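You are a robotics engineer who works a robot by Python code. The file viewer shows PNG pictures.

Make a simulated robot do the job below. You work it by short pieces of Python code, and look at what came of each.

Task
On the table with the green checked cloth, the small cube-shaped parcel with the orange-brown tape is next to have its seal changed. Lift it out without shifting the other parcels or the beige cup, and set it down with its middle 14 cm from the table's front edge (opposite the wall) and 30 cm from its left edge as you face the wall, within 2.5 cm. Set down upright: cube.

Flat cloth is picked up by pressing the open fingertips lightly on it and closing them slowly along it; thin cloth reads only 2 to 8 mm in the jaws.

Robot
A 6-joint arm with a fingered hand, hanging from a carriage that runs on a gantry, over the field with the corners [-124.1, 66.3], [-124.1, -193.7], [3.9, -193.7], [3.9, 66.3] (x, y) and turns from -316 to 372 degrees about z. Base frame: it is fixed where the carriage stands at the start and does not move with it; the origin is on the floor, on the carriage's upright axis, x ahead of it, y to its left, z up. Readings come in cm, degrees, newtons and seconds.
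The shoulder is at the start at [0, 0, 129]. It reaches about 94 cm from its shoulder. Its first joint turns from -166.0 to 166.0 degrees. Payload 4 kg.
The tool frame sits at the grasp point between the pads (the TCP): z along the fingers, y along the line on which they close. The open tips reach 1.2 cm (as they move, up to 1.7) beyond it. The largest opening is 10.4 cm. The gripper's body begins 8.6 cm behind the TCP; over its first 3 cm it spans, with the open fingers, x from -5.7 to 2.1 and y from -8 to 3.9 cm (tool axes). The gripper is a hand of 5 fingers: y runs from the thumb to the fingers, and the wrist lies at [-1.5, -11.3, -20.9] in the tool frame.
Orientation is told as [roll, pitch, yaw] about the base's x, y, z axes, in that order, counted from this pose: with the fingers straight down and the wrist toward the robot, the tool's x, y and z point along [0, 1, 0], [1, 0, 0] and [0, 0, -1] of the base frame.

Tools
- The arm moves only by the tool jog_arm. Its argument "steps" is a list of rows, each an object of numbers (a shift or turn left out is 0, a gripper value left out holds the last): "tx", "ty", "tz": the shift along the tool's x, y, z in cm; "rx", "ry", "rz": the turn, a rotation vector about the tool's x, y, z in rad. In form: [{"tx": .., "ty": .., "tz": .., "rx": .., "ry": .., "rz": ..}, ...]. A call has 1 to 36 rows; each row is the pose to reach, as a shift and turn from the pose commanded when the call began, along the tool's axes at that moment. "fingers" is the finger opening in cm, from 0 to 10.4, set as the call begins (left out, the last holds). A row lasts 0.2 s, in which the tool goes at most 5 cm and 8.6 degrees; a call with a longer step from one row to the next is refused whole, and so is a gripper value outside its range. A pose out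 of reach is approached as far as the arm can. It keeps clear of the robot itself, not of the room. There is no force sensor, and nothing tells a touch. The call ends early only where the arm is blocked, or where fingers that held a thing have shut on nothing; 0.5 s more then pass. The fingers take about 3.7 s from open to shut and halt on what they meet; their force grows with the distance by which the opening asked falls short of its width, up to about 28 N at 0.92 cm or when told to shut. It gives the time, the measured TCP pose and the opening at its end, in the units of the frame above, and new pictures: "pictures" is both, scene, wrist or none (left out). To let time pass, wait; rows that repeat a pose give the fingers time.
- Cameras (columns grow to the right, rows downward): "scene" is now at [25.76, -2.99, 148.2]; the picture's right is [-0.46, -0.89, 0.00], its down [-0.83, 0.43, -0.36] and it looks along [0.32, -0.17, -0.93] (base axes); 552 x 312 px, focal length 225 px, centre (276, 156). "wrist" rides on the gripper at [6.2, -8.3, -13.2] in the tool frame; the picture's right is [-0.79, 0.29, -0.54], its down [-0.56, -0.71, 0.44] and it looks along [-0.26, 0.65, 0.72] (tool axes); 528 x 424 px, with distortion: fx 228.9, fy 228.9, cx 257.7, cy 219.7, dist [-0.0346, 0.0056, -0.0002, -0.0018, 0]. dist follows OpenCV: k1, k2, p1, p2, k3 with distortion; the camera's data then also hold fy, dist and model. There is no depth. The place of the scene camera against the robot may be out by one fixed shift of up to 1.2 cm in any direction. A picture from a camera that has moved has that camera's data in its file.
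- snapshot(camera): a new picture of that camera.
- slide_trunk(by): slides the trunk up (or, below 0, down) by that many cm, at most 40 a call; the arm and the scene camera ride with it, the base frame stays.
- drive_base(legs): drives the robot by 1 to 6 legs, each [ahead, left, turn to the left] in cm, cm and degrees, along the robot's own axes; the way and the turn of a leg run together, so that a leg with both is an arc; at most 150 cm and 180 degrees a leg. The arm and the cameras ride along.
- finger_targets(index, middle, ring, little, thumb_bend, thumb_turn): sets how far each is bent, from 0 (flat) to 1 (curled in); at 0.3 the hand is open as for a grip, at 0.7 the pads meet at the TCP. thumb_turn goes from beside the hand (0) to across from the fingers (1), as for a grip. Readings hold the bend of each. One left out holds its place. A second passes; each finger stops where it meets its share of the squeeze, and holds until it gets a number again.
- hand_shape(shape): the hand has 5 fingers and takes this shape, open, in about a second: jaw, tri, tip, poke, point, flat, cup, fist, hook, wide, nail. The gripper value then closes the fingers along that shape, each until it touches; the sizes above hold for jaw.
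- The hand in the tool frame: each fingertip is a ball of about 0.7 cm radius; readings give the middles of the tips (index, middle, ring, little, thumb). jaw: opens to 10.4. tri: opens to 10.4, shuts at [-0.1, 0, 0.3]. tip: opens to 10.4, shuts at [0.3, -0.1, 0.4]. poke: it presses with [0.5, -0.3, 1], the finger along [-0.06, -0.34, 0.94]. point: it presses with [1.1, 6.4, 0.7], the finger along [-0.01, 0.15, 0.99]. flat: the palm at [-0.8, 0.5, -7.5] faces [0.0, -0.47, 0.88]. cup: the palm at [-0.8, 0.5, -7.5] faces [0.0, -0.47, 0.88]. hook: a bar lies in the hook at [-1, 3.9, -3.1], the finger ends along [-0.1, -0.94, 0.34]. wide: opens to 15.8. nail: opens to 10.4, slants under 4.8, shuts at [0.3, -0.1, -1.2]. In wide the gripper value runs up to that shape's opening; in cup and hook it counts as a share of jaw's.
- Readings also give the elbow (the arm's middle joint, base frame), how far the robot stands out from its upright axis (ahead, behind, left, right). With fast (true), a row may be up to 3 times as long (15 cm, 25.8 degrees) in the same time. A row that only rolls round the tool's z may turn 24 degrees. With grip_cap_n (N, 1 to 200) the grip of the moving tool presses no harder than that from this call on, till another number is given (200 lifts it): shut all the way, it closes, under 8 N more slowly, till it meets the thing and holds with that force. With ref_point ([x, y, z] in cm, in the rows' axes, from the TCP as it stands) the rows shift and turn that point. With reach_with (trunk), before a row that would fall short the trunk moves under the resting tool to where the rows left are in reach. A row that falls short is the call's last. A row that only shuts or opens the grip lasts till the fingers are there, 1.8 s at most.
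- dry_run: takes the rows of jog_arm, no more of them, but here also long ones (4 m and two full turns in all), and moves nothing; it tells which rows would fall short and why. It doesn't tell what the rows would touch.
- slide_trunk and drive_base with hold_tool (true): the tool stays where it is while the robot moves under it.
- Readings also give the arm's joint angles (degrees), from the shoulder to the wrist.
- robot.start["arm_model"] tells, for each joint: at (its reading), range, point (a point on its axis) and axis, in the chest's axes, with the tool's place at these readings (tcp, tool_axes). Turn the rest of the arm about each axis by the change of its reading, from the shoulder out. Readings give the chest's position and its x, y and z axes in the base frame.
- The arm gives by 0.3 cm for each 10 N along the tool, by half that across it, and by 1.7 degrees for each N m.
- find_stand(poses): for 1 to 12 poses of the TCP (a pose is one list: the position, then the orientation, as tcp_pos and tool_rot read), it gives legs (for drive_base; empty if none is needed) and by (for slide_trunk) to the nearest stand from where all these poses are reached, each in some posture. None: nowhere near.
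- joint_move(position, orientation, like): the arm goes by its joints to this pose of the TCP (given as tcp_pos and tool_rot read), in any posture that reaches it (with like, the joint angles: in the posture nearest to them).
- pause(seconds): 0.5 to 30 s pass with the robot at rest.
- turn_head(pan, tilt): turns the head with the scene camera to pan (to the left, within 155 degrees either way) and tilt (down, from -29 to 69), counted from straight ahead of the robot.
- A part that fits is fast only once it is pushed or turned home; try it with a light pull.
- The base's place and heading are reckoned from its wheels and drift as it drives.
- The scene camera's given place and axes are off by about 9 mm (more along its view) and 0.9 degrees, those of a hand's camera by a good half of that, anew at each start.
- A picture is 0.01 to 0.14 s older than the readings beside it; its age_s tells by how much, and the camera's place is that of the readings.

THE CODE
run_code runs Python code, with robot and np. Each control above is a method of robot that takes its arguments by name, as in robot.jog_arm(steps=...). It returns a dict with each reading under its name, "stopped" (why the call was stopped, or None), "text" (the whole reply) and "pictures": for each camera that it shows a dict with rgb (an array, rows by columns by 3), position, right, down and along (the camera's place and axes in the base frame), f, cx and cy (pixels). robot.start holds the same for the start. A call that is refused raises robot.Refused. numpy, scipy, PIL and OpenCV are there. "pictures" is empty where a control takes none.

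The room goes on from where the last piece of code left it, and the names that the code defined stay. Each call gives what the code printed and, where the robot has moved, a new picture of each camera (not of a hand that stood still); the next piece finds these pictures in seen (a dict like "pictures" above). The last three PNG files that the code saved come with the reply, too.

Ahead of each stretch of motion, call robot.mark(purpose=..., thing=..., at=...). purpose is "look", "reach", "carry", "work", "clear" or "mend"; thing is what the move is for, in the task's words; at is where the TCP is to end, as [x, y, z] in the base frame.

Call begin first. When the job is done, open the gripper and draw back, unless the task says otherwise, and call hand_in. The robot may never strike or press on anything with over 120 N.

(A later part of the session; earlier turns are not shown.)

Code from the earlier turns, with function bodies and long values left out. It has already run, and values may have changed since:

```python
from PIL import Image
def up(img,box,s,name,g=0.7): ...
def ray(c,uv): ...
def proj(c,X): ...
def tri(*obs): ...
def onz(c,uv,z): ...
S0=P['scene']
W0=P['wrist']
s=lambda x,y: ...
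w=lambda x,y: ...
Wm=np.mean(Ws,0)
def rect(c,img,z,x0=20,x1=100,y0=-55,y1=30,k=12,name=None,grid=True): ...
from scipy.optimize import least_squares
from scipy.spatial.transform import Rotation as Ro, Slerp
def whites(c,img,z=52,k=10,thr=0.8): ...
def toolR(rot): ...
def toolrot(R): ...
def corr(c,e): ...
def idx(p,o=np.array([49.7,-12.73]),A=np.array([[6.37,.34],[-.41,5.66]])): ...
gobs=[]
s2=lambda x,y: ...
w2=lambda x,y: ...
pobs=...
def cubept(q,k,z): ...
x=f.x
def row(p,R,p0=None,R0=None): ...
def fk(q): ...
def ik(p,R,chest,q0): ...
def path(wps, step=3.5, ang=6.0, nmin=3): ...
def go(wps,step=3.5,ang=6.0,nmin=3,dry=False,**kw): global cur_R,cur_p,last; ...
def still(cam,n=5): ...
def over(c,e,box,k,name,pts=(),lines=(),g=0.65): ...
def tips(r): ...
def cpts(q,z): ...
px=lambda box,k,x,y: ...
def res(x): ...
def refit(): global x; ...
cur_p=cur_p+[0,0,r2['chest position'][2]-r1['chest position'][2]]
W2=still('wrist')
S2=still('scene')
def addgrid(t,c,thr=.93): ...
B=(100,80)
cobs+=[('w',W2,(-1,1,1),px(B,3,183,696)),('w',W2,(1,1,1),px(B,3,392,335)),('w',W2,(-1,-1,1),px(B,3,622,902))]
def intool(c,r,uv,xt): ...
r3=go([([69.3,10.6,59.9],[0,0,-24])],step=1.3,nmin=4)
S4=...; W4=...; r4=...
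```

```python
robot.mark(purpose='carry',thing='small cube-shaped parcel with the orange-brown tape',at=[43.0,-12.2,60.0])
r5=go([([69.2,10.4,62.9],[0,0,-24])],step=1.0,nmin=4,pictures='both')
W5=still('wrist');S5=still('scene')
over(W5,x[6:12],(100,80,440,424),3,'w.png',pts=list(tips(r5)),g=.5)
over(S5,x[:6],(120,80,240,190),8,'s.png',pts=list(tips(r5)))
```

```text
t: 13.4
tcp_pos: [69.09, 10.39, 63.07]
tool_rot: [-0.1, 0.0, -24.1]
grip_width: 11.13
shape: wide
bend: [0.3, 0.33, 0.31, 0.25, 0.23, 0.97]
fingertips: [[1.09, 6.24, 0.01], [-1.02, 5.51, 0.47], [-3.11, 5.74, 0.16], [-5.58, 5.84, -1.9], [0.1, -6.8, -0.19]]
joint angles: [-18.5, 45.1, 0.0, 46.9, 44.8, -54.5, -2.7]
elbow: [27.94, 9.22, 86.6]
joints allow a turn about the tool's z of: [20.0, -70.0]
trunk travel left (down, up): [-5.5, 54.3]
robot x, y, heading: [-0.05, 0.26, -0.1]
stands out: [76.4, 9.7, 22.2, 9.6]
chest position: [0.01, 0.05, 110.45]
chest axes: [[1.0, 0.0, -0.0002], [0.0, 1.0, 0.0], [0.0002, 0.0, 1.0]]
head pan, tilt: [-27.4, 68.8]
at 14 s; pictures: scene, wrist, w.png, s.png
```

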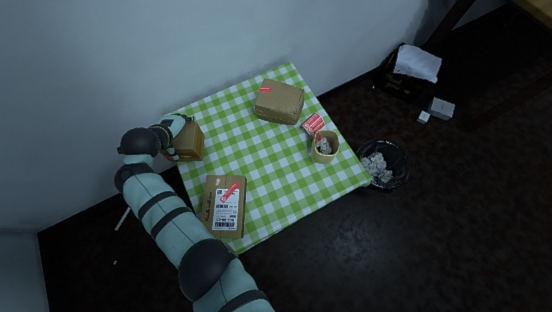

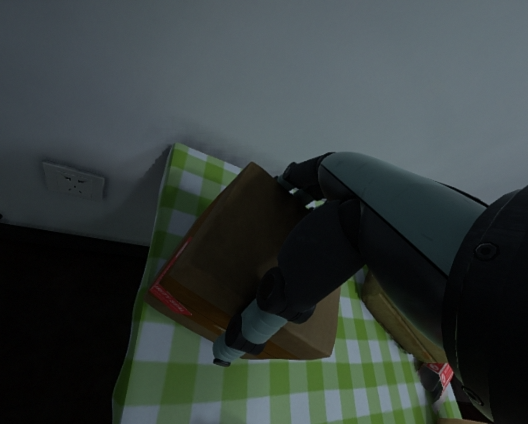

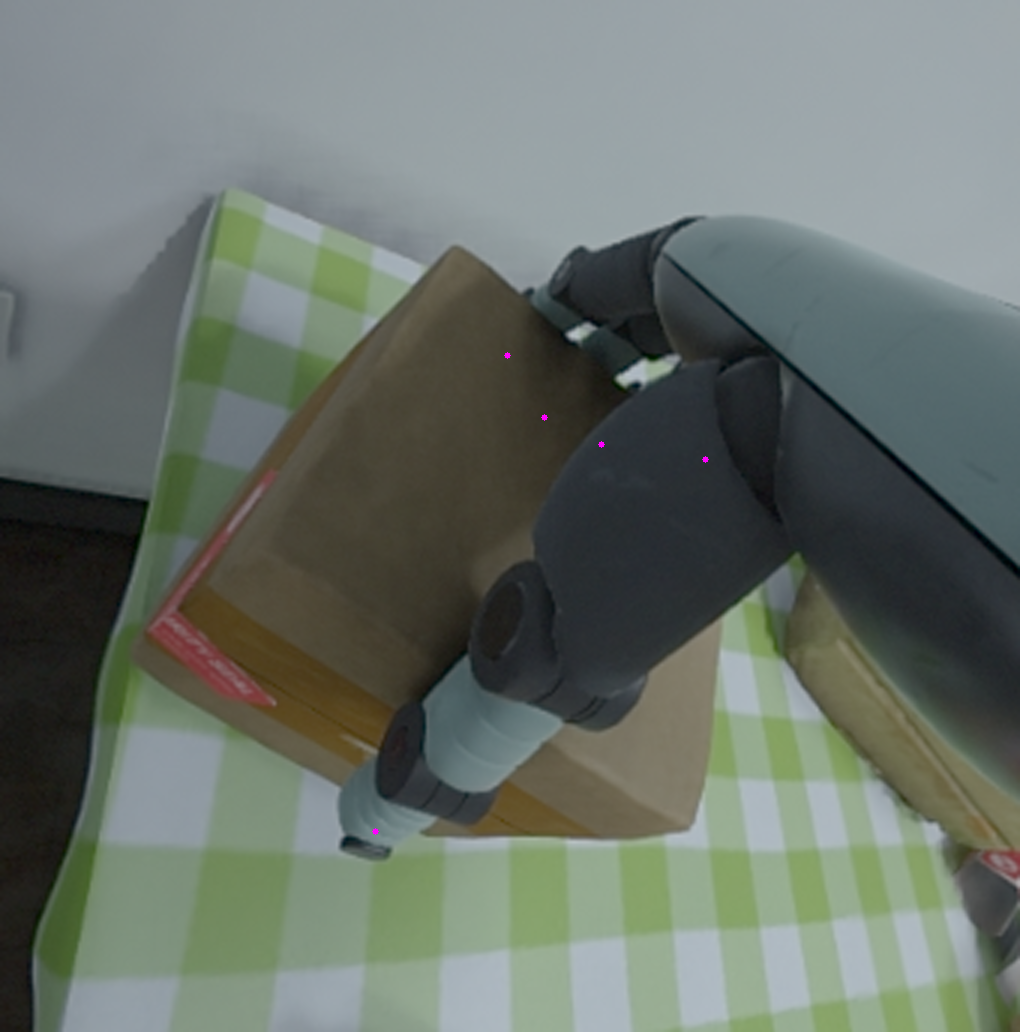

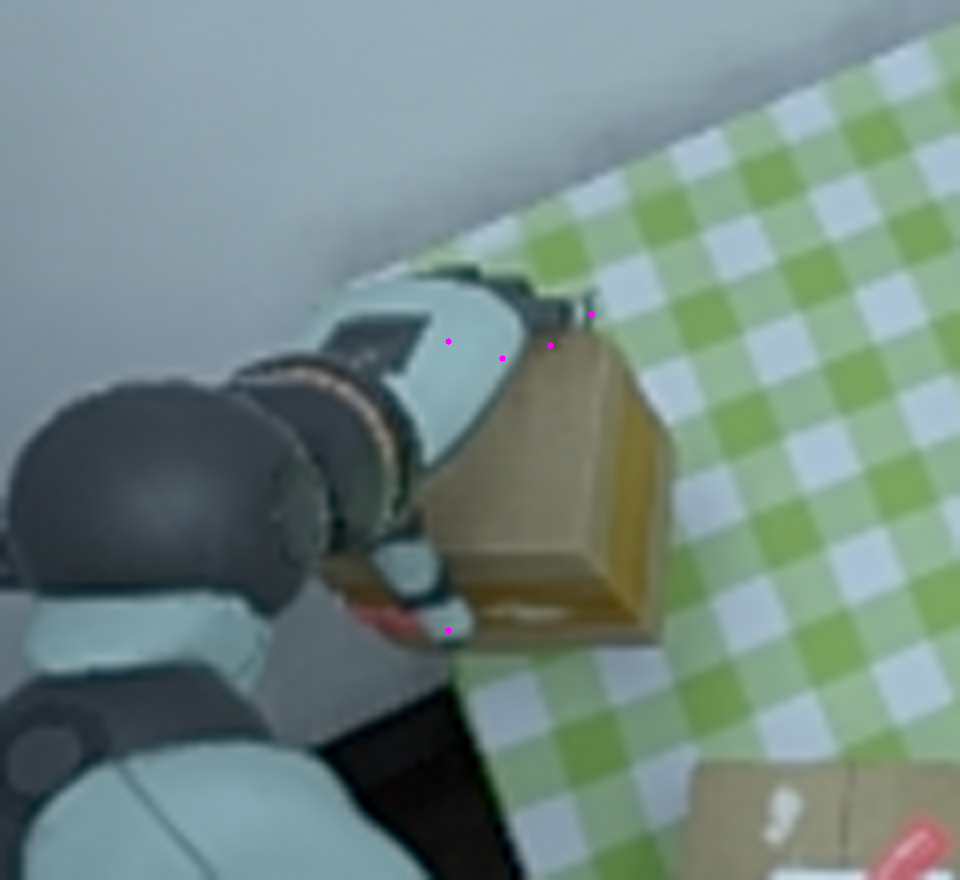

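```python
def fitcube(obs,init):
    d,wd,h=x[22:25]
    def pt(v,k): return v[:3]+Ro.from_euler('xyz',v[3:],degrees=True).apply([k[0]*d/2,k[1]*wd/2,(k[2]-.5)*h])
    def f(v): return np.concatenate([(proj(corr(c,x[:6] if t=='s' else x[6:12]),pt(v,k))[0]-uv)/(.6 if t=='s' else 2.5) for t,c,k,uv in obs])
    s_=least_squares(f,init);print('cube',s_.x,'cost',round(s_.cost,1));return s_.x
B=(100,80);C=(120,80)
v4=fitcube([('w',W4,(1,1,1),px(B,3,455,238)),('w',W4,(-1,-1,1),px(B,3,704,822)),('w',W4,(-1,1,0),px(B,3,143,658)),('w',W4,(-1,1,1),px(B,3,245,560)),('s',S4,(-1,-1,1),px(C,8,602,575)),('s',S4,(-1,-1,0),px(C,8,682,657)),('s',S4,(1,-1,0),px(C,8,692,460)),('s',S4,(1,-1,1),px(C,8,617,355))],[69,10,58,0,0,-24])
v5=fitcube([('w',W5,(1,1,1),px(B,3,455,242)),('w',W5,(-1,-1,1),px(B,3,692,832)),('w',W5,(-1,1,0),px(B,3,130,658)),('w',W5,(-1,1,1),px(B,3,238,552)),('s',S5,(-1,-1,1),px(C,8,578,552)),('s',S5,(-1,-1,0),px(C,8,660,643)),('s',S5,(1,-1,0),px(C,8,675,438)),('s',S5,(1,-1,1),px(C,8,598,328))],[69,10,61,0,0,-24])
off5=v5[:3]-r5['tcp_pos'];print('offset',v4[:3]-r4['tcp_pos'],off5)
sv=cur_p.copy();cur_p=cur_p+[0,0,7]
tgt=np.array([43.0,-12.8])-off5[:2]
wps=[([57,-5.5,69.9],[0,0,-24]),([tgt[0]+2.5,tgt[1]+.5,67.5],[0,0,-24]),([tgt[0],tgt[1],62.5],[0,0,-24])]
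q=r5['joint angles']
for p,R in path(wps,step=2.5):
    q,e=ik(p,R,np.array([0,0,117.45]),q);print(p,q,round(e,2))
cur_p=sv
```

```text
cube [ 69.56   9.79  57.59  -0.34   0.19 -26.36] cost 6.1
cube [ 69.27   9.84  60.35   0.4    0.82 -27.04] cost 3.8
offset [ 0.2  -0.81 -2.57] [ 0.18 -0.55 -2.72]
[68.71  9.36 69.9 ] [-17.69  43.38   0.    50.16  45.08 -55.58  -4.18] 0.0
[68.08  8.11 69.9 ] [-16.79  41.47   0.    53.86  46.02 -56.88  -6.39] 0.0
[67.3  6.7 69.9] [-15.75  39.39   0.    57.85  47.03 -58.28  -8.81] 0.0
[66.38  5.15 69.9 ] [-14.58  37.17   0.    62.02  48.09 -59.72 -11.4 ] 0.0
[65.32  3.53 69.9 ] [-13.3   34.88   0.    66.28  49.18 -61.19 -14.09] 0.0
[64.12  1.86 69.9 ] [-11.95  32.53   0.    70.57  50.28 -62.66 -16.84] 0.0
[62.79  0.18 69.9 ] [-10.54  30.15   0.    74.83  51.4  -64.11 -19.62] 0.0
[61.34 -1.46 69.9 ] [ -9.1   27.77   0.    79.02  52.53 -65.54 -22.4 ] 0.0
[59.8  -3.04 69.9 ] [ -7.65  25.4    0.    83.11  53.68 -66.92 -25.16] 0.0
[58.18 -4.52 69.9 ] [ -6.23  23.06   0.    87.07  54.85 -68.25 -27.89] 0.0
[56.49 -5.9  69.89] [ -4.84  20.74   0.    90.9   56.05 -69.52 -30.56] 0.0
[54.5  -7.26 69.77] [ -3.34  18.01   0.    95.    56.97 -70.75 -33.01] 0.0
[52.32 -8.58 69.49] [ -1.69  14.89   0.    99.15  56.93 -71.87 -34.58] 0.0
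[50.16 -9.75 69.1 ] [  0.12  11.56   0.   102.98  55.3  -72.76 -34.59] 0.0
[ 48.18 -10.7   68.62] [  2.02   8.22   0.   106.21  51.74 -73.33 -32.68] 0.0
[ 46.53 -11.37  68.07] [  3.91   5.13   0.   108.66  46.67 -73.49 -29.18] 0.0
[ 45.3  -11.76  67.49] [  5.54   2.59   0.   110.21  41.33 -73.23 -25.17] 0.0
[ 44.4  -11.98  66.5 ] [  7.37   0.22   0.   110.62  34.07 -72.1  -19.35] 0.0
[ 43.7  -12.14  65.09] [  9.28  -1.83   0.   109.95  26.65 -70.07 -13.42] 0.0
[ 43.19 -12.23  63.68] [ 10.66  -3.27   0.   108.76  21.6  -67.84  -9.42] 0.0
[ 42.82 -12.25  62.5 ] [ 11.48  -4.2    0.   107.54  18.62 -65.89  -7.04] 0.0
at 14 s; pictures: none, as the robot has not moved
```

```python
robot.mark(purpose='carry',thing='small cube-shaped parcel with the orange-brown tape',at=[float(tgt[0]),float(tgt[1]),60.1])
r6=robot.slide_trunk(by=7);print(r6['tcp_pos'],r6['grip_width'],r6['bend'],r6['stopped'])
cur_p=cur_p+[0,0,r6['chest position'][2]-r5['chest position'][2]]
if not r6['stopped'] and r6['grip_width']>10:
    r7=go(wps,step=2.5,pictures='both')
    W7=still('wrist');S7=still('scene')
    over(W7,x[6:12],(0,0,528,424),2,'w.png',pts=list(tips(r7)),g=.55)
    over(S7,x[:6],(210,120,350,260),7,'s.png',pts=list(tips(r7)))
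```

```text
[69.15, 10.34, 70.03] 11.22 [0.3, 0.32, 0.31, 0.28, 0.36, 0.96] None
t: 20.6
tcp_pos: [42.83, -12.2, 62.73]
tool_rot: [-0.2, 0.0, -24.1]
grip_width: 11.21
shape: wide
bend: [0.3, 0.32, 0.32, 0.26, 0.36, 0.97]
fingertips: [[1.09, 6.24, -0.08], [-0.95, 5.51, 0.59], [-3.11, 5.74, 0.16], [-5.66, 5.92, -2.08], [-0.07, -6.45, -0.03]]
joint angles: [11.0, -4.0, 0.0, 107.8, 20.1, -66.2, -8.1]
elbow: [0.79, -0.17, 79.31]
joints allow a turn about the tool's z of: [0.0, 0.0]
trunk travel left (down, up): [-12.5, 47.3]
robot x, y, heading: [-0.05, 0.26, -0.1]
stands out: [50.1, 9.4, 9.4, 20.7]
chest position: [-0.03, -0.05, 117.44]
chest axes: [[1.0, 0.0, -0.0001], [0.0, 1.0, 0.0001], [0.0001, -0.0001, 1.0]]
head pan, tilt: [-27.4, 68.8]
at 21 s; pictures: scene, wrist, w.png, s.png
```

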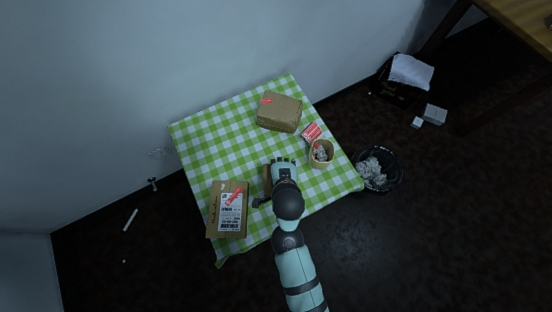

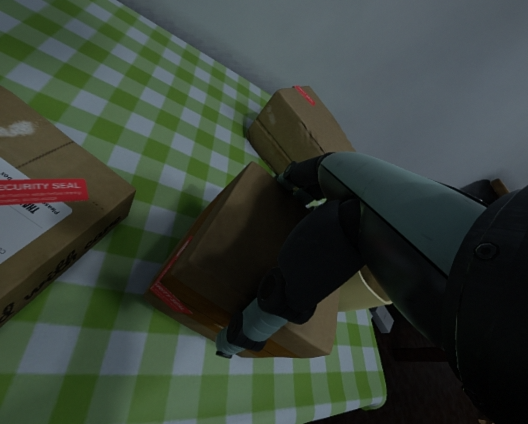

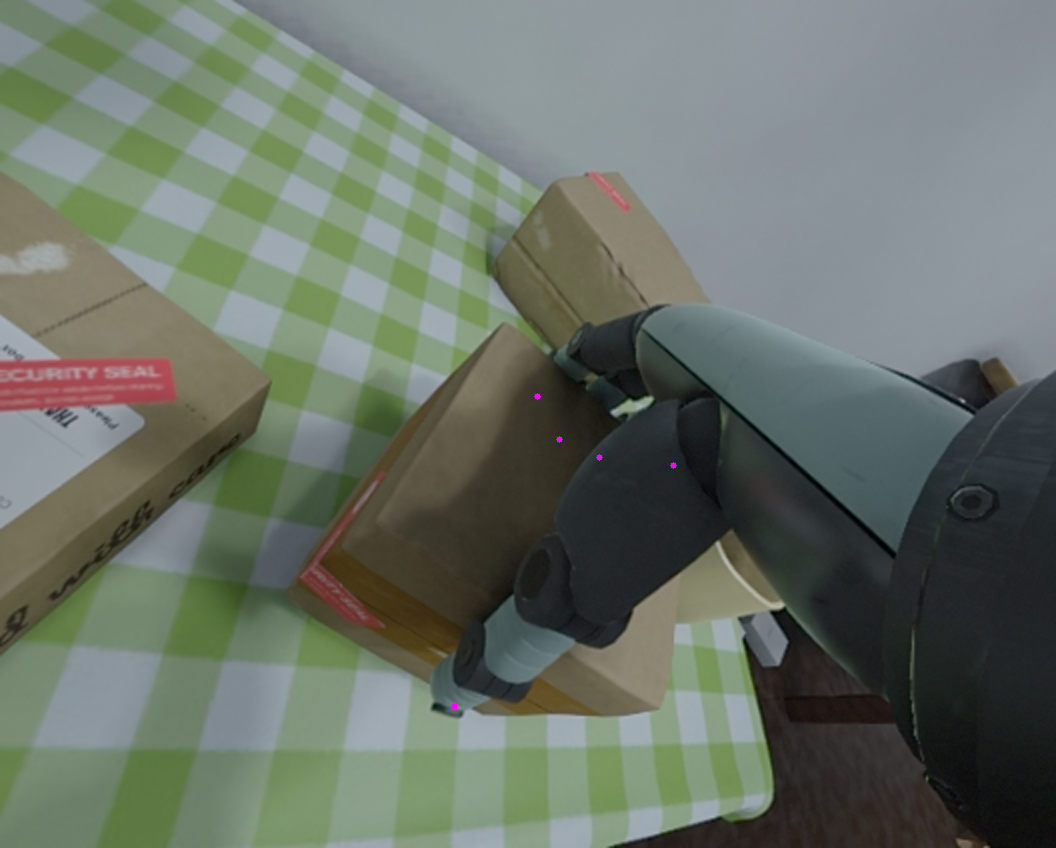

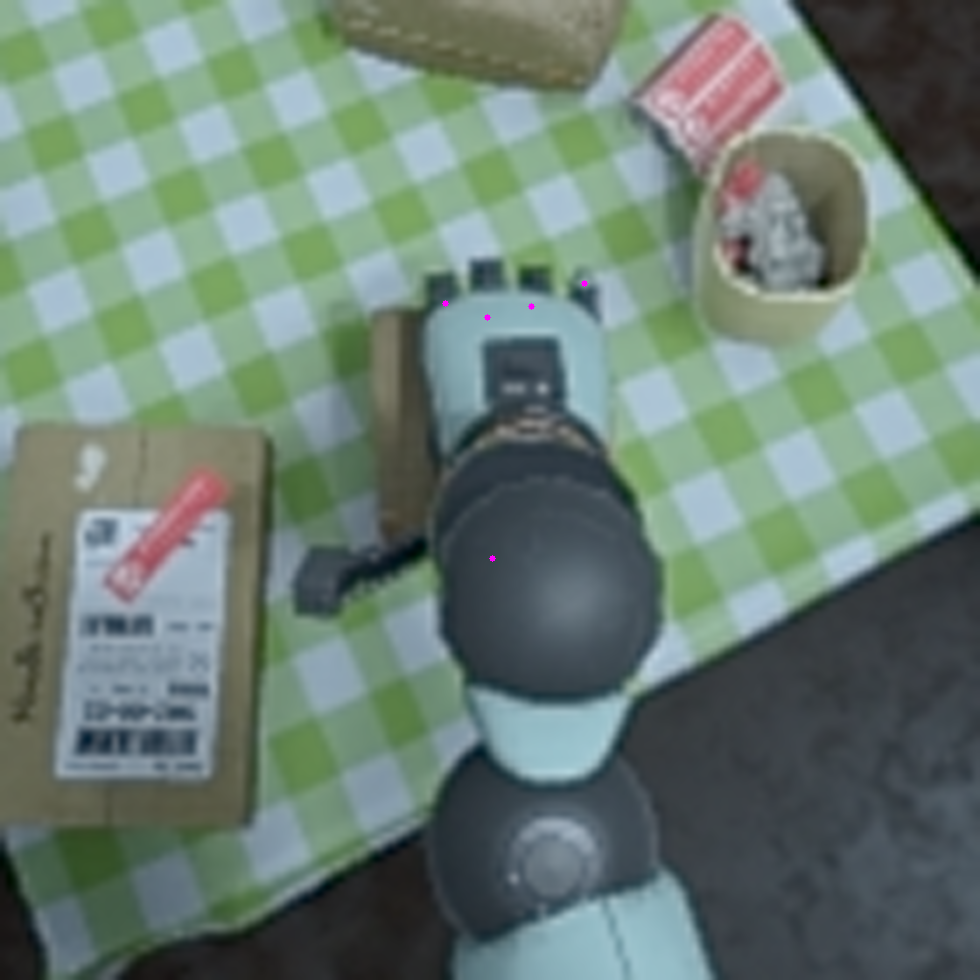

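```python
addgrid('s',S7);addgrid('w',W7);pobs[0].append(('w',W7,px((0,0),2,271,381)))
refit()
rect(corr(S7,x[:6]),S7['m'],x[12],name='s.png');
rect(corr(W7,x[6:12]),W7['m'],x[12],x0=22,x1=66,y0=-46,y1=10,k=20,name='w.png');
```

```text
added 29
added 21
55.92616475140679 370
cams [ 0.04 -0.33  0.19 -0.8  -0.11  1.45 -0.19  0.27 -1.54 -0.54  0.21 -0.47]
z,grid [ 52.73  48.67 -11.82   6.26   0.5   -0.55   5.58] [0.17 0.13 0.12 0.01 0.01 0.01 0.01]
cube [ 69.78   9.95 -23.56  10.22  10.87  10.43] [0.16 0.15 0.46 0.15 0.14 0.18]
[[48.95 -2.96 58.  ]
 [38.36 13.05 58.25]
 [34.85  6.79 58.18]
 [27.77 20.1  48.63]
 [88.96 16.11 52.2 ]]
at 21 s; pictures: s.png, w.png
```

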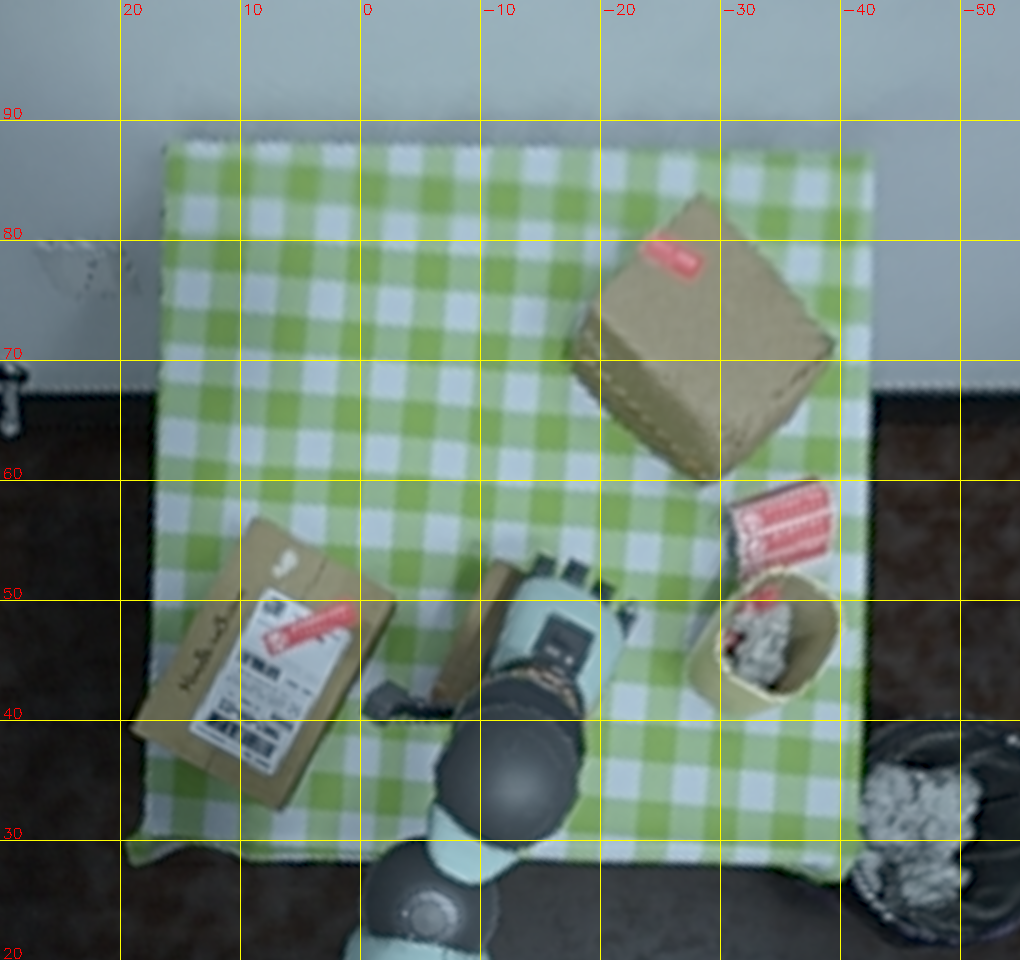

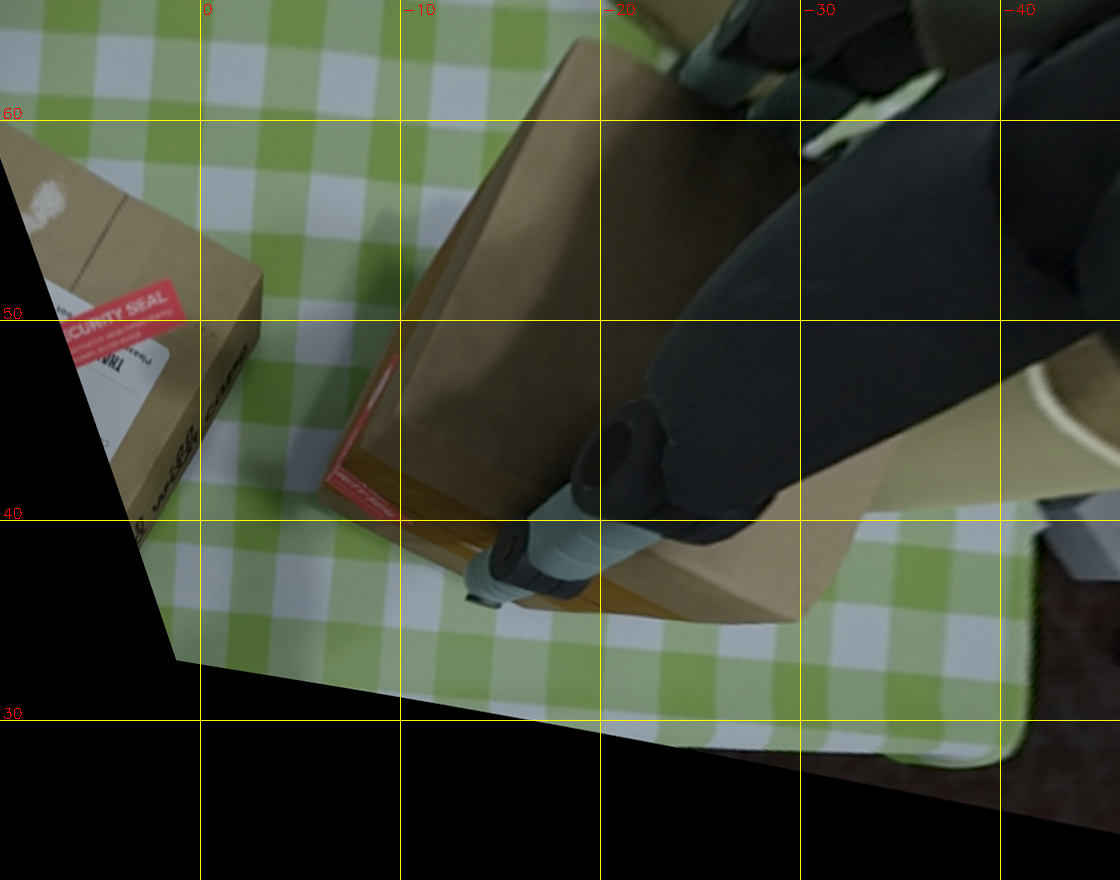

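```python
robot.mark(purpose='carry',thing='small cube-shaped parcel with the orange-brown tape',at=[42.8,-12.2,59.9])
r8=go([([42.8,-12.2,59.85],[0,0,-24])],step=.9,nmin=4,pictures='both')
W8=still('wrist');S8=still('scene')
over(W8,x[6:12],(100,80,440,424),3,'w.png',g=.55)
rect(corr(W8,x[6:12]),W8['m'],x[12],x0=22,x1=66,y0=-46,y1=10,k=20,name='r.png');
```

```text
t: 22.2
tcp_pos: [43.03, -12.18, 60.62]
tool_rot: [-0.7, -0.8, -24.1]
grip_width: 11.32
shape: wide
bend: [0.31, 0.32, 0.32, 0.27, 0.36, 0.97]
fingertips: [[1.02, 6.1, -0.09], [-0.95, 5.51, 0.59], [-3.11, 5.74, 0.16], [-5.51, 5.74, -2.02], [0.14, -6.3, -0.02]]
joint angles: [10.8, -4.7, 0.0, 104.3, 18.5, -61.4, -6.3]
elbow: [0.57, -0.19, 79.85]
joints allow a turn about the tool's z of: [40.0, 0.0]
trunk travel left (down, up): [-12.5, 47.3]
robot x, y, heading: [-0.05, 0.26, -0.1]
stands out: [50.2, 9.4, 9.4, 20.5]
chest position: [0.01, -0.01, 117.45]
chest axes: [[1.0, 0.0001, 0.0003], [-0.0001, 1.0, 0.0004], [-0.0003, -0.0004, 1.0]]
head pan, tilt: [-27.4, 68.8]
at 23 s; pictures: scene, wrist, w.png, r.png
```

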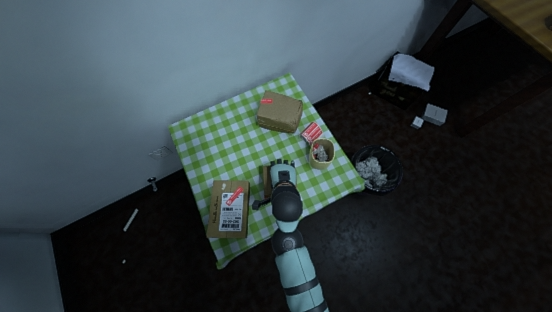

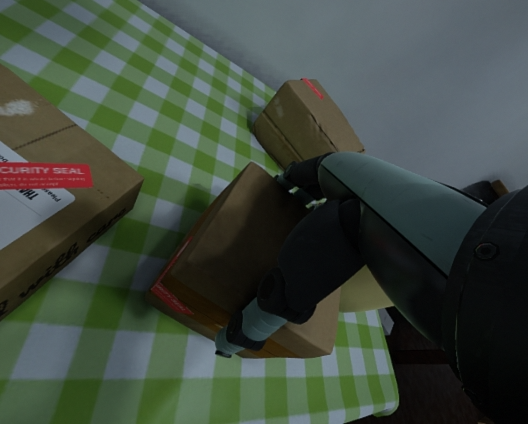

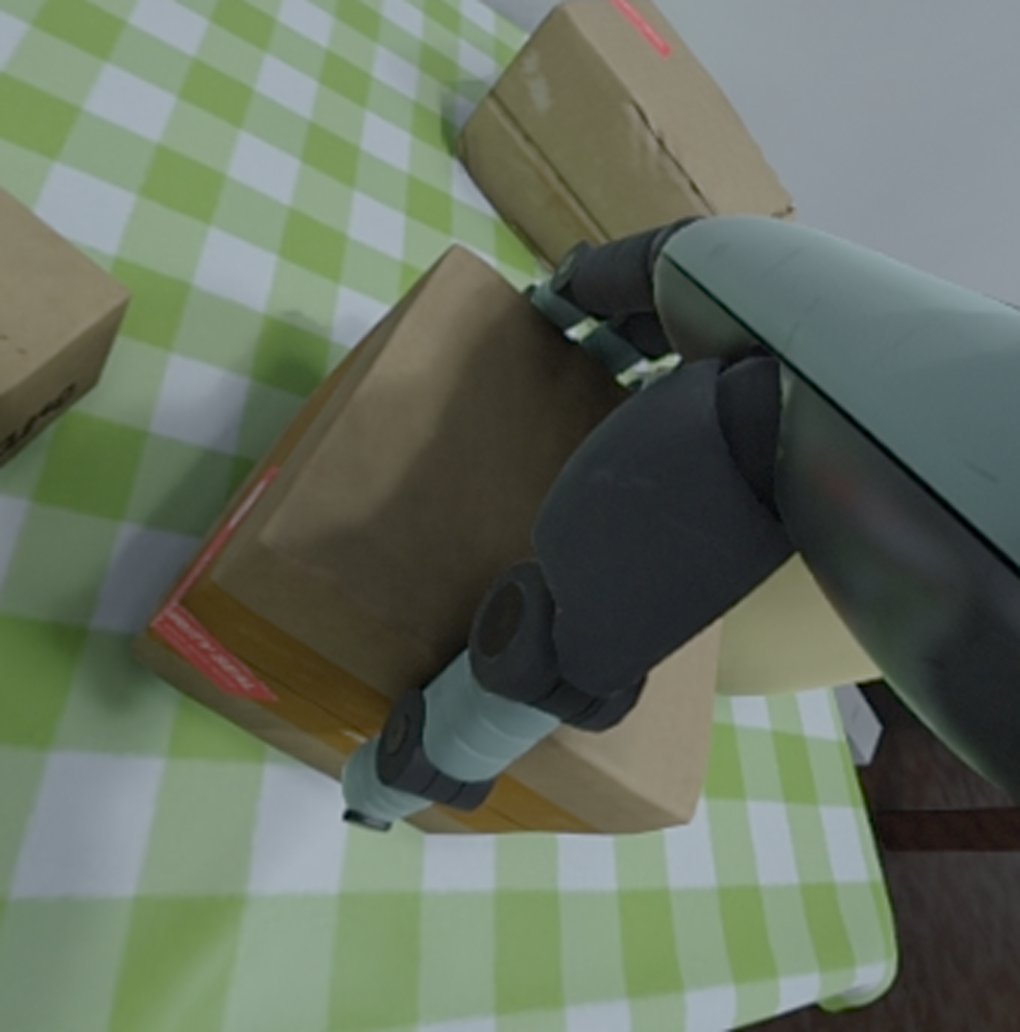

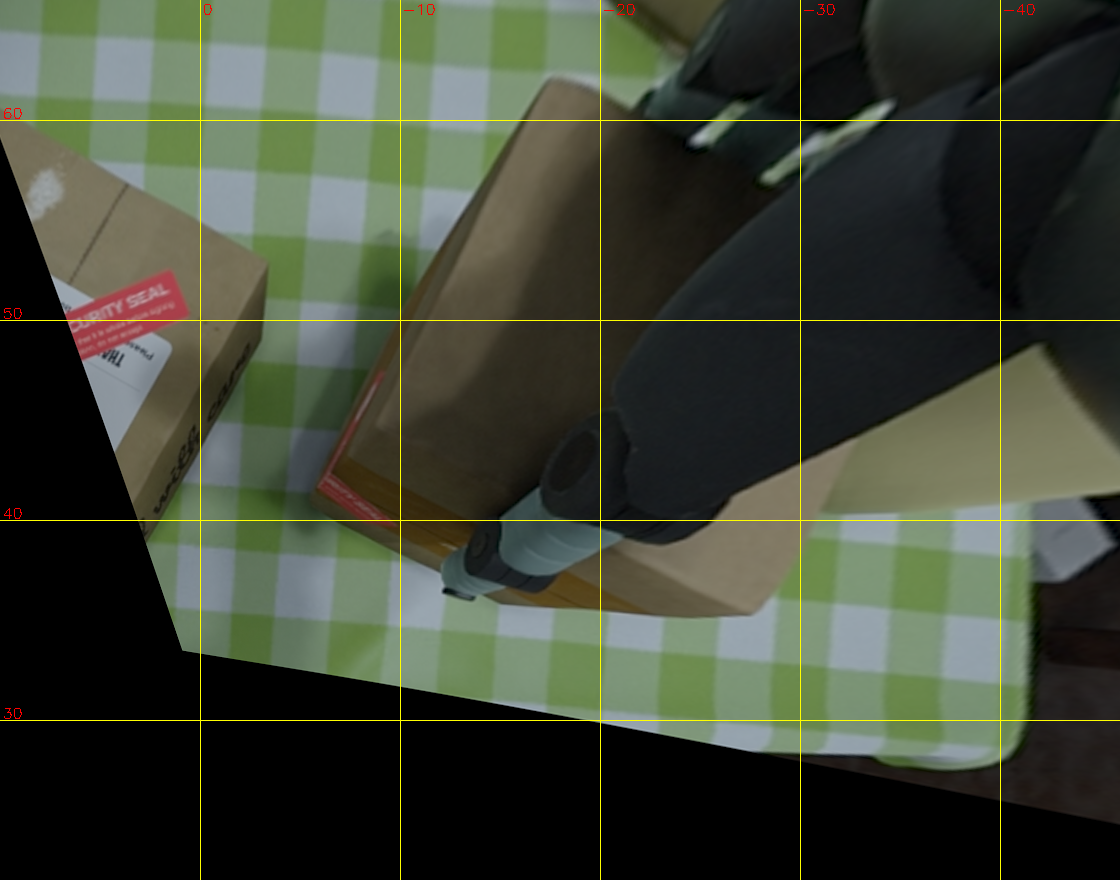

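```python
robot.mark(purpose='clear',thing='small cube-shaped parcel with the orange-brown tape',at=[42.8,-12.2,80.5])
r9=robot.jog_arm(steps=[{'tz':-0.45}],fingers=15.5);print(r9['tcp_pos'],r9['grip_width'],r9['fingertips'],r9['stopped'])
if r9['grip_width']>13.5:
    r10=robot.slide_trunk(by=20);print(r10['text'])
    W10=still('wrist');S10=still('scene')
    over(W10,x[6:12],(60,200,320,424),4,'w.png',g=.6)
    rect(corr(W10,x[6:12]),W10['m'],x[12]+x[24],x0=29,x1=57,y0=-27,y1=1,k=30,name='r.png');
    rect(corr(S10,x[:6]),S10['m'],x[12],name='s.png');
```

```text
[43.01, -12.33, 60.64] 11.53 [[1.23, 6.41, -0.17], [-1.0, 5.79, 0.51], [-3.09, 5.76, 0.12], [-5.51, 5.74, -2.02], [0.07, -6.65, -0.07]] None
at 24 s; pictures: scene, wrist
```

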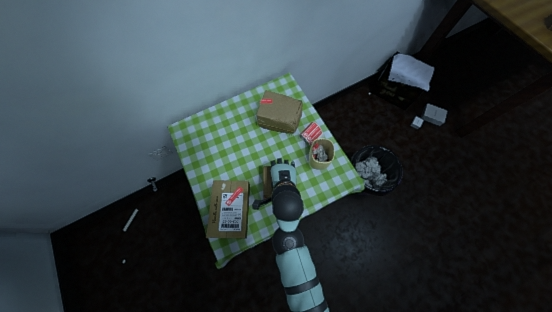

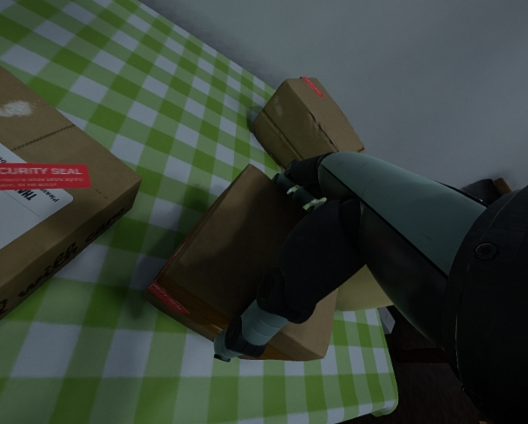

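```python
r9=robot.jog_arm(steps=[{}],fingers=15.5);print(r9['t'],r9['tcp_pos'],r9['grip_width'],r9['fingertips'],r9['stopped'])
if r9['grip_width']>13.5:
    r10=robot.slide_trunk(by=20);print(r10['text'])
    W10=still('wrist');S10=still('scene')
    over(W10,x[6:12],(60,200,320,424),4,'w.png',g=.6)
    rect(corr(W10,x[6:12]),W10['m'],x[12]+x[24],x0=29,x1=57,y0=-27,y1=1,k=30,name='r.png');
    rect(corr(S10,x[:6]),S10['m'],x[12],name='s.png');
```

```text
27.1 [42.65, -12.23, 60.52] 15.37 [[1.32, 8.37, -1.59], [-0.98, 8.49, -1.45], [-3.41, 8.45, -1.8], [-6.01, 7.59, -3.78], [0.01, -8.41, -1.47]] None
t: 30.1
tcp_pos: [42.8, -12.3, 80.46]
tool_rot: [0.0, 0.1, -24.1]
grip_width: 15.38
shape: wide
bend: [0.13, 0.15, 0.12, 0.0, 0.0, 0.96]
fingertips: [[1.32, 8.37, -1.59], [-0.98, 8.49, -1.45], [-3.41, 8.45, -1.8], [-6.01, 7.59, -3.78], [0.01, -8.41, -1.47]]
joint angles: [11.8, -4.6, 0.0, 104.3, 16.4, -62.4, -4.8]
elbow: [0.84, -0.34, 99.75]
trunk travel left (down, up): [-32.5, 27.3]
robot x, y, heading: [-0.05, 0.26, -0.1]
stands out: [52.0, 9.4, 9.4, 21.7]
chest position: [-0.01, -0.1, 137.4]
chest axes: [[1.0, 0.0, 0.0001], [0.0, 1.0, 0.0], [-0.0001, 0.0, 1.0]]
head pan, tilt: [-27.4, 68.8]
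at 30 s; pictures: scene, wrist, w.png, r.png, s.png
```

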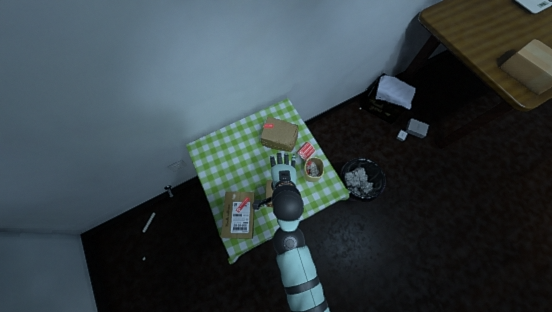

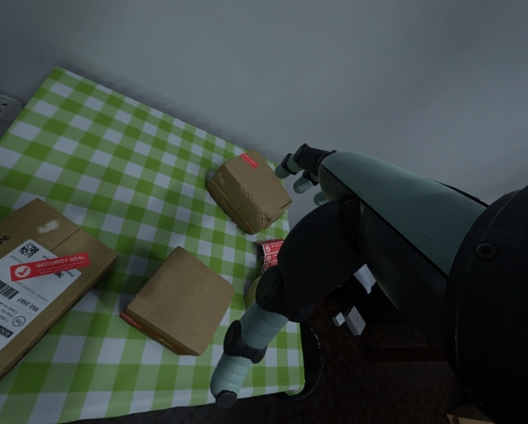

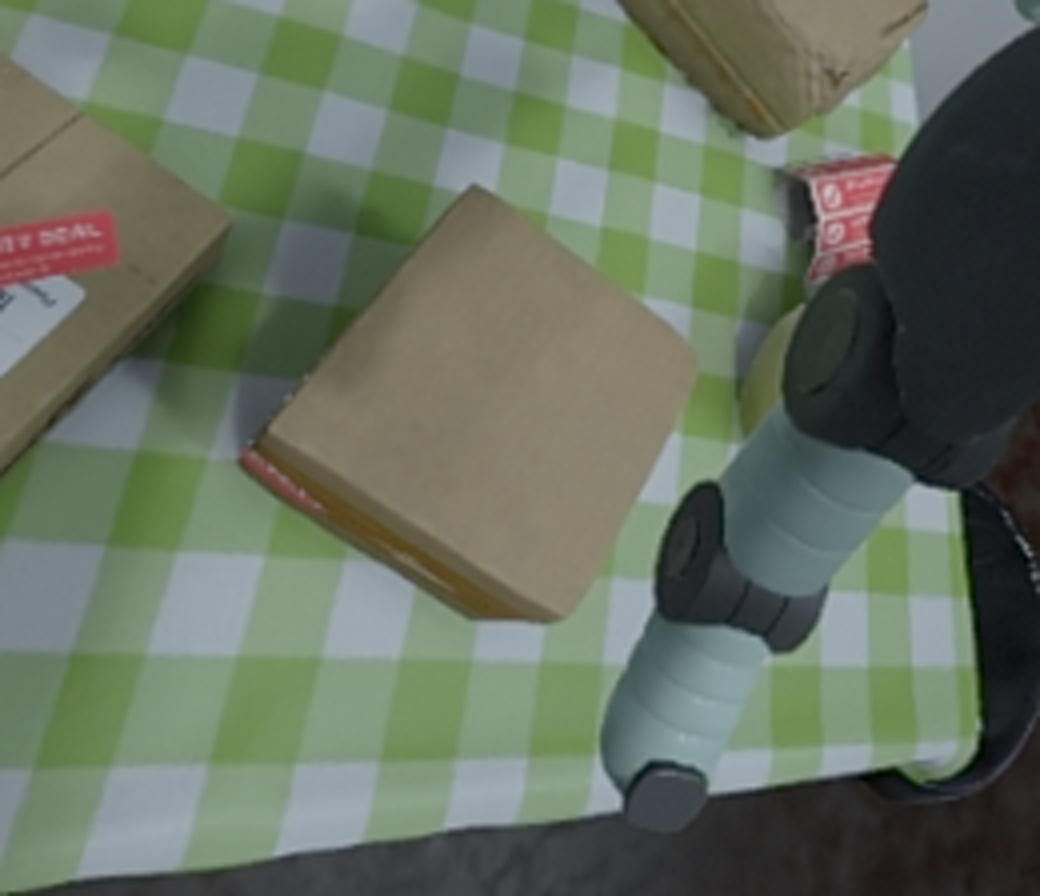

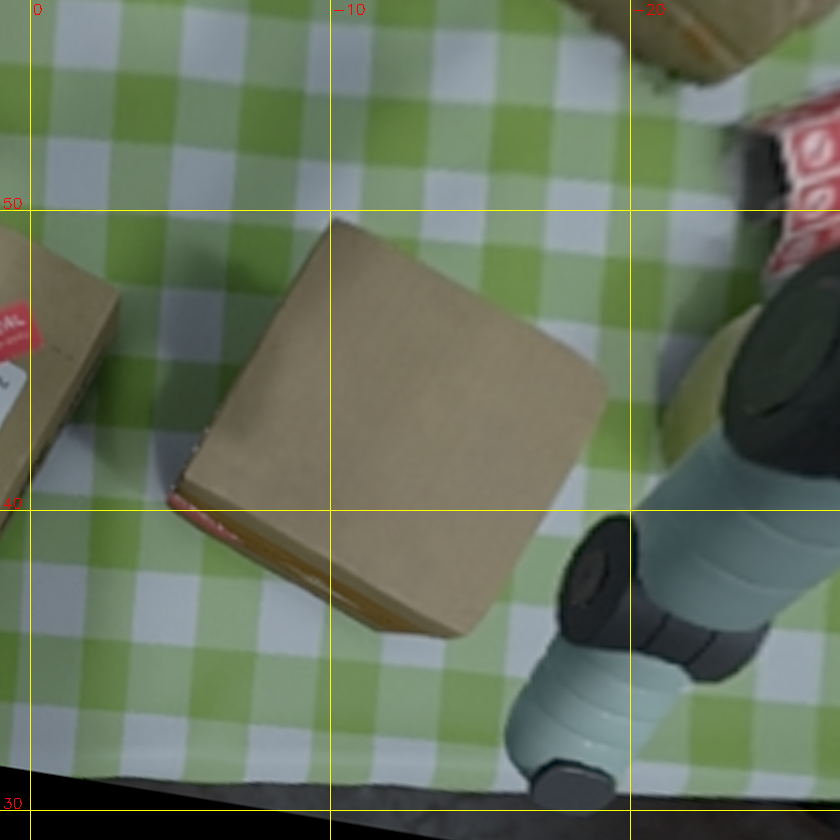

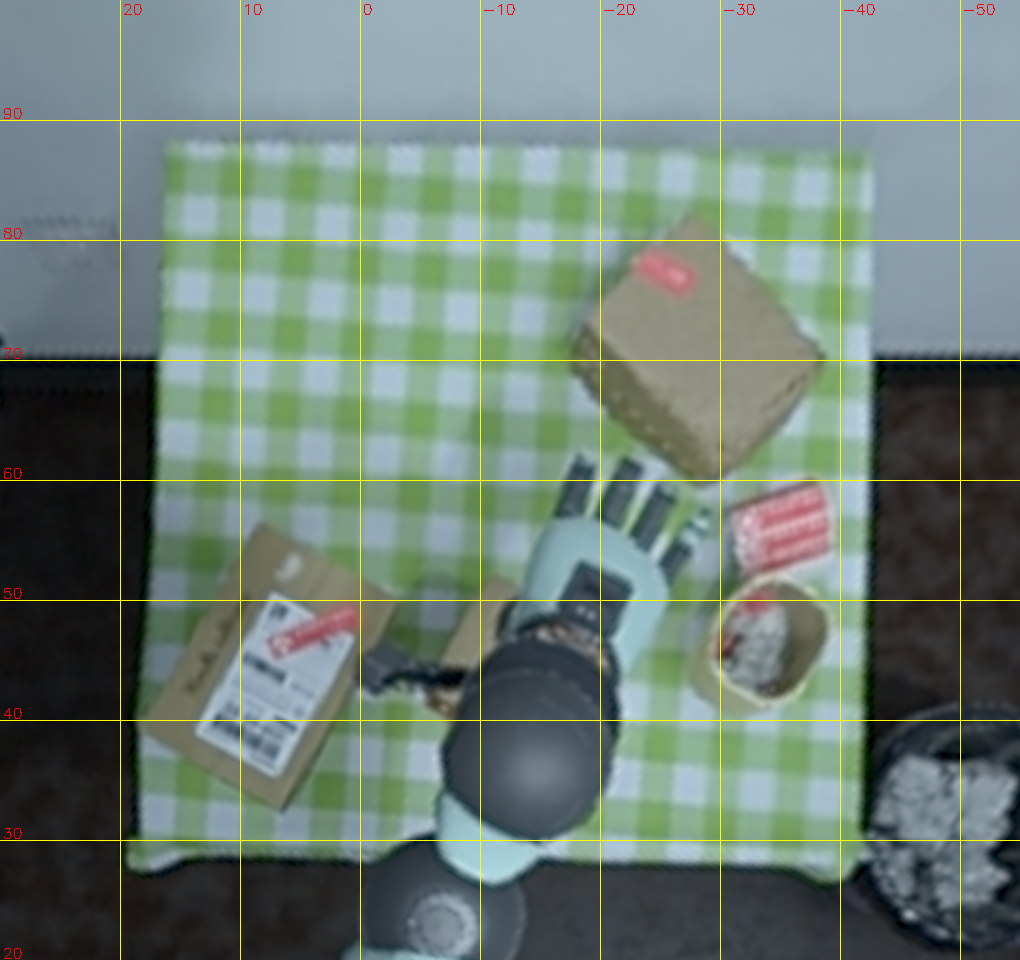

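```python
c=corr(W10,x[6:12]);B=(60,200)
top=np.array([onz(c,px(B,4,*p),x[12]+x[24]) for p in [(472,180),(705,356),(563,627),(263,433)]]);m=top.mean(0)
def dist(P_,a_,b_):
    d=(b_-a_)[:2];v=(P_-a_)[:2];return abs(d[0]*v[1]-d[1]*v[0])/np.linalg.norm(d)
fe=[onz(c,px(B,4,*p),x[12]) for p in [(100,880),(800,779)]]
le=[np.array([70,16.8,0]),np.array([40,17.7,0])]
print('middle',m,'front',dist(m,*fe),'left',dist(m,*le))
A_=rect(corr(S0,x[:6]),S0['m'],x[12]+5,k=8);B_=rect(corr(S10,x[:6]),S10['m'],x[12]+5,k=8)
Image.fromarray((np.clip(np.hstack([A_,B_])/255,0,1)**.7*255).astype(np.uint8)).save('s.png')
```

```text
middle [ 42.7  -12.28  63.17] front 13.751370698413076 left 29.88288191361443
at 30 s; pictures: s.png
```

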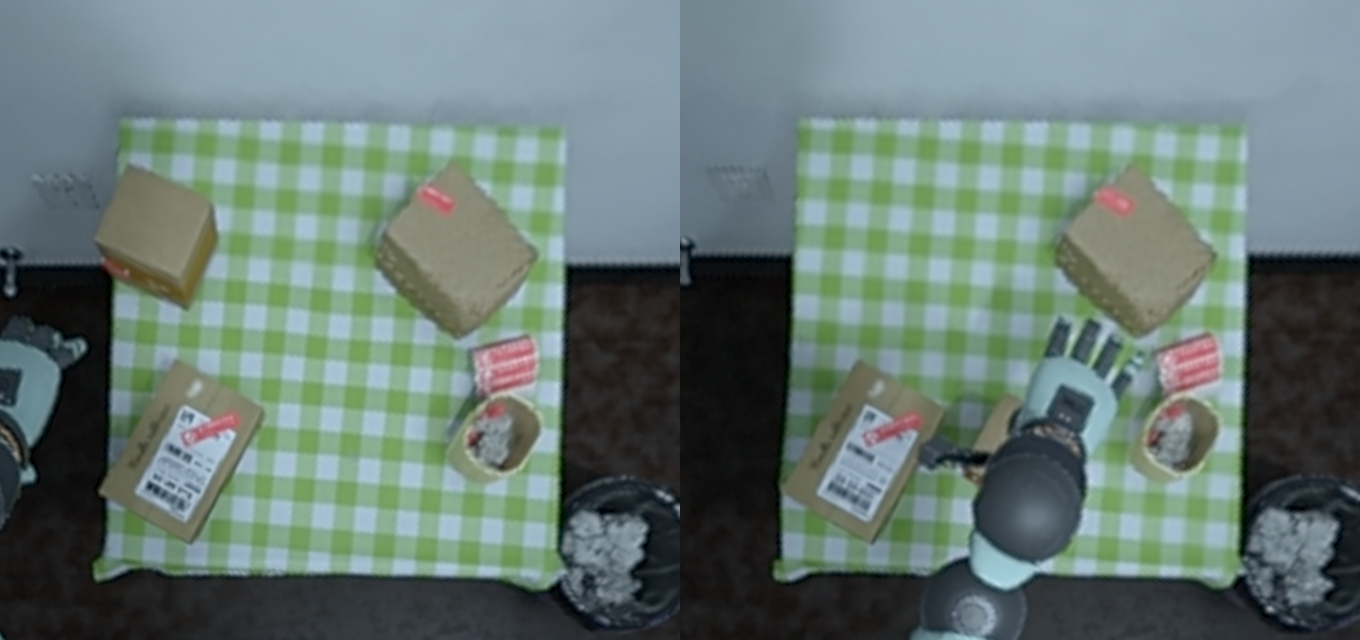

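Request:
hand_in()

```text
Handed in.
```

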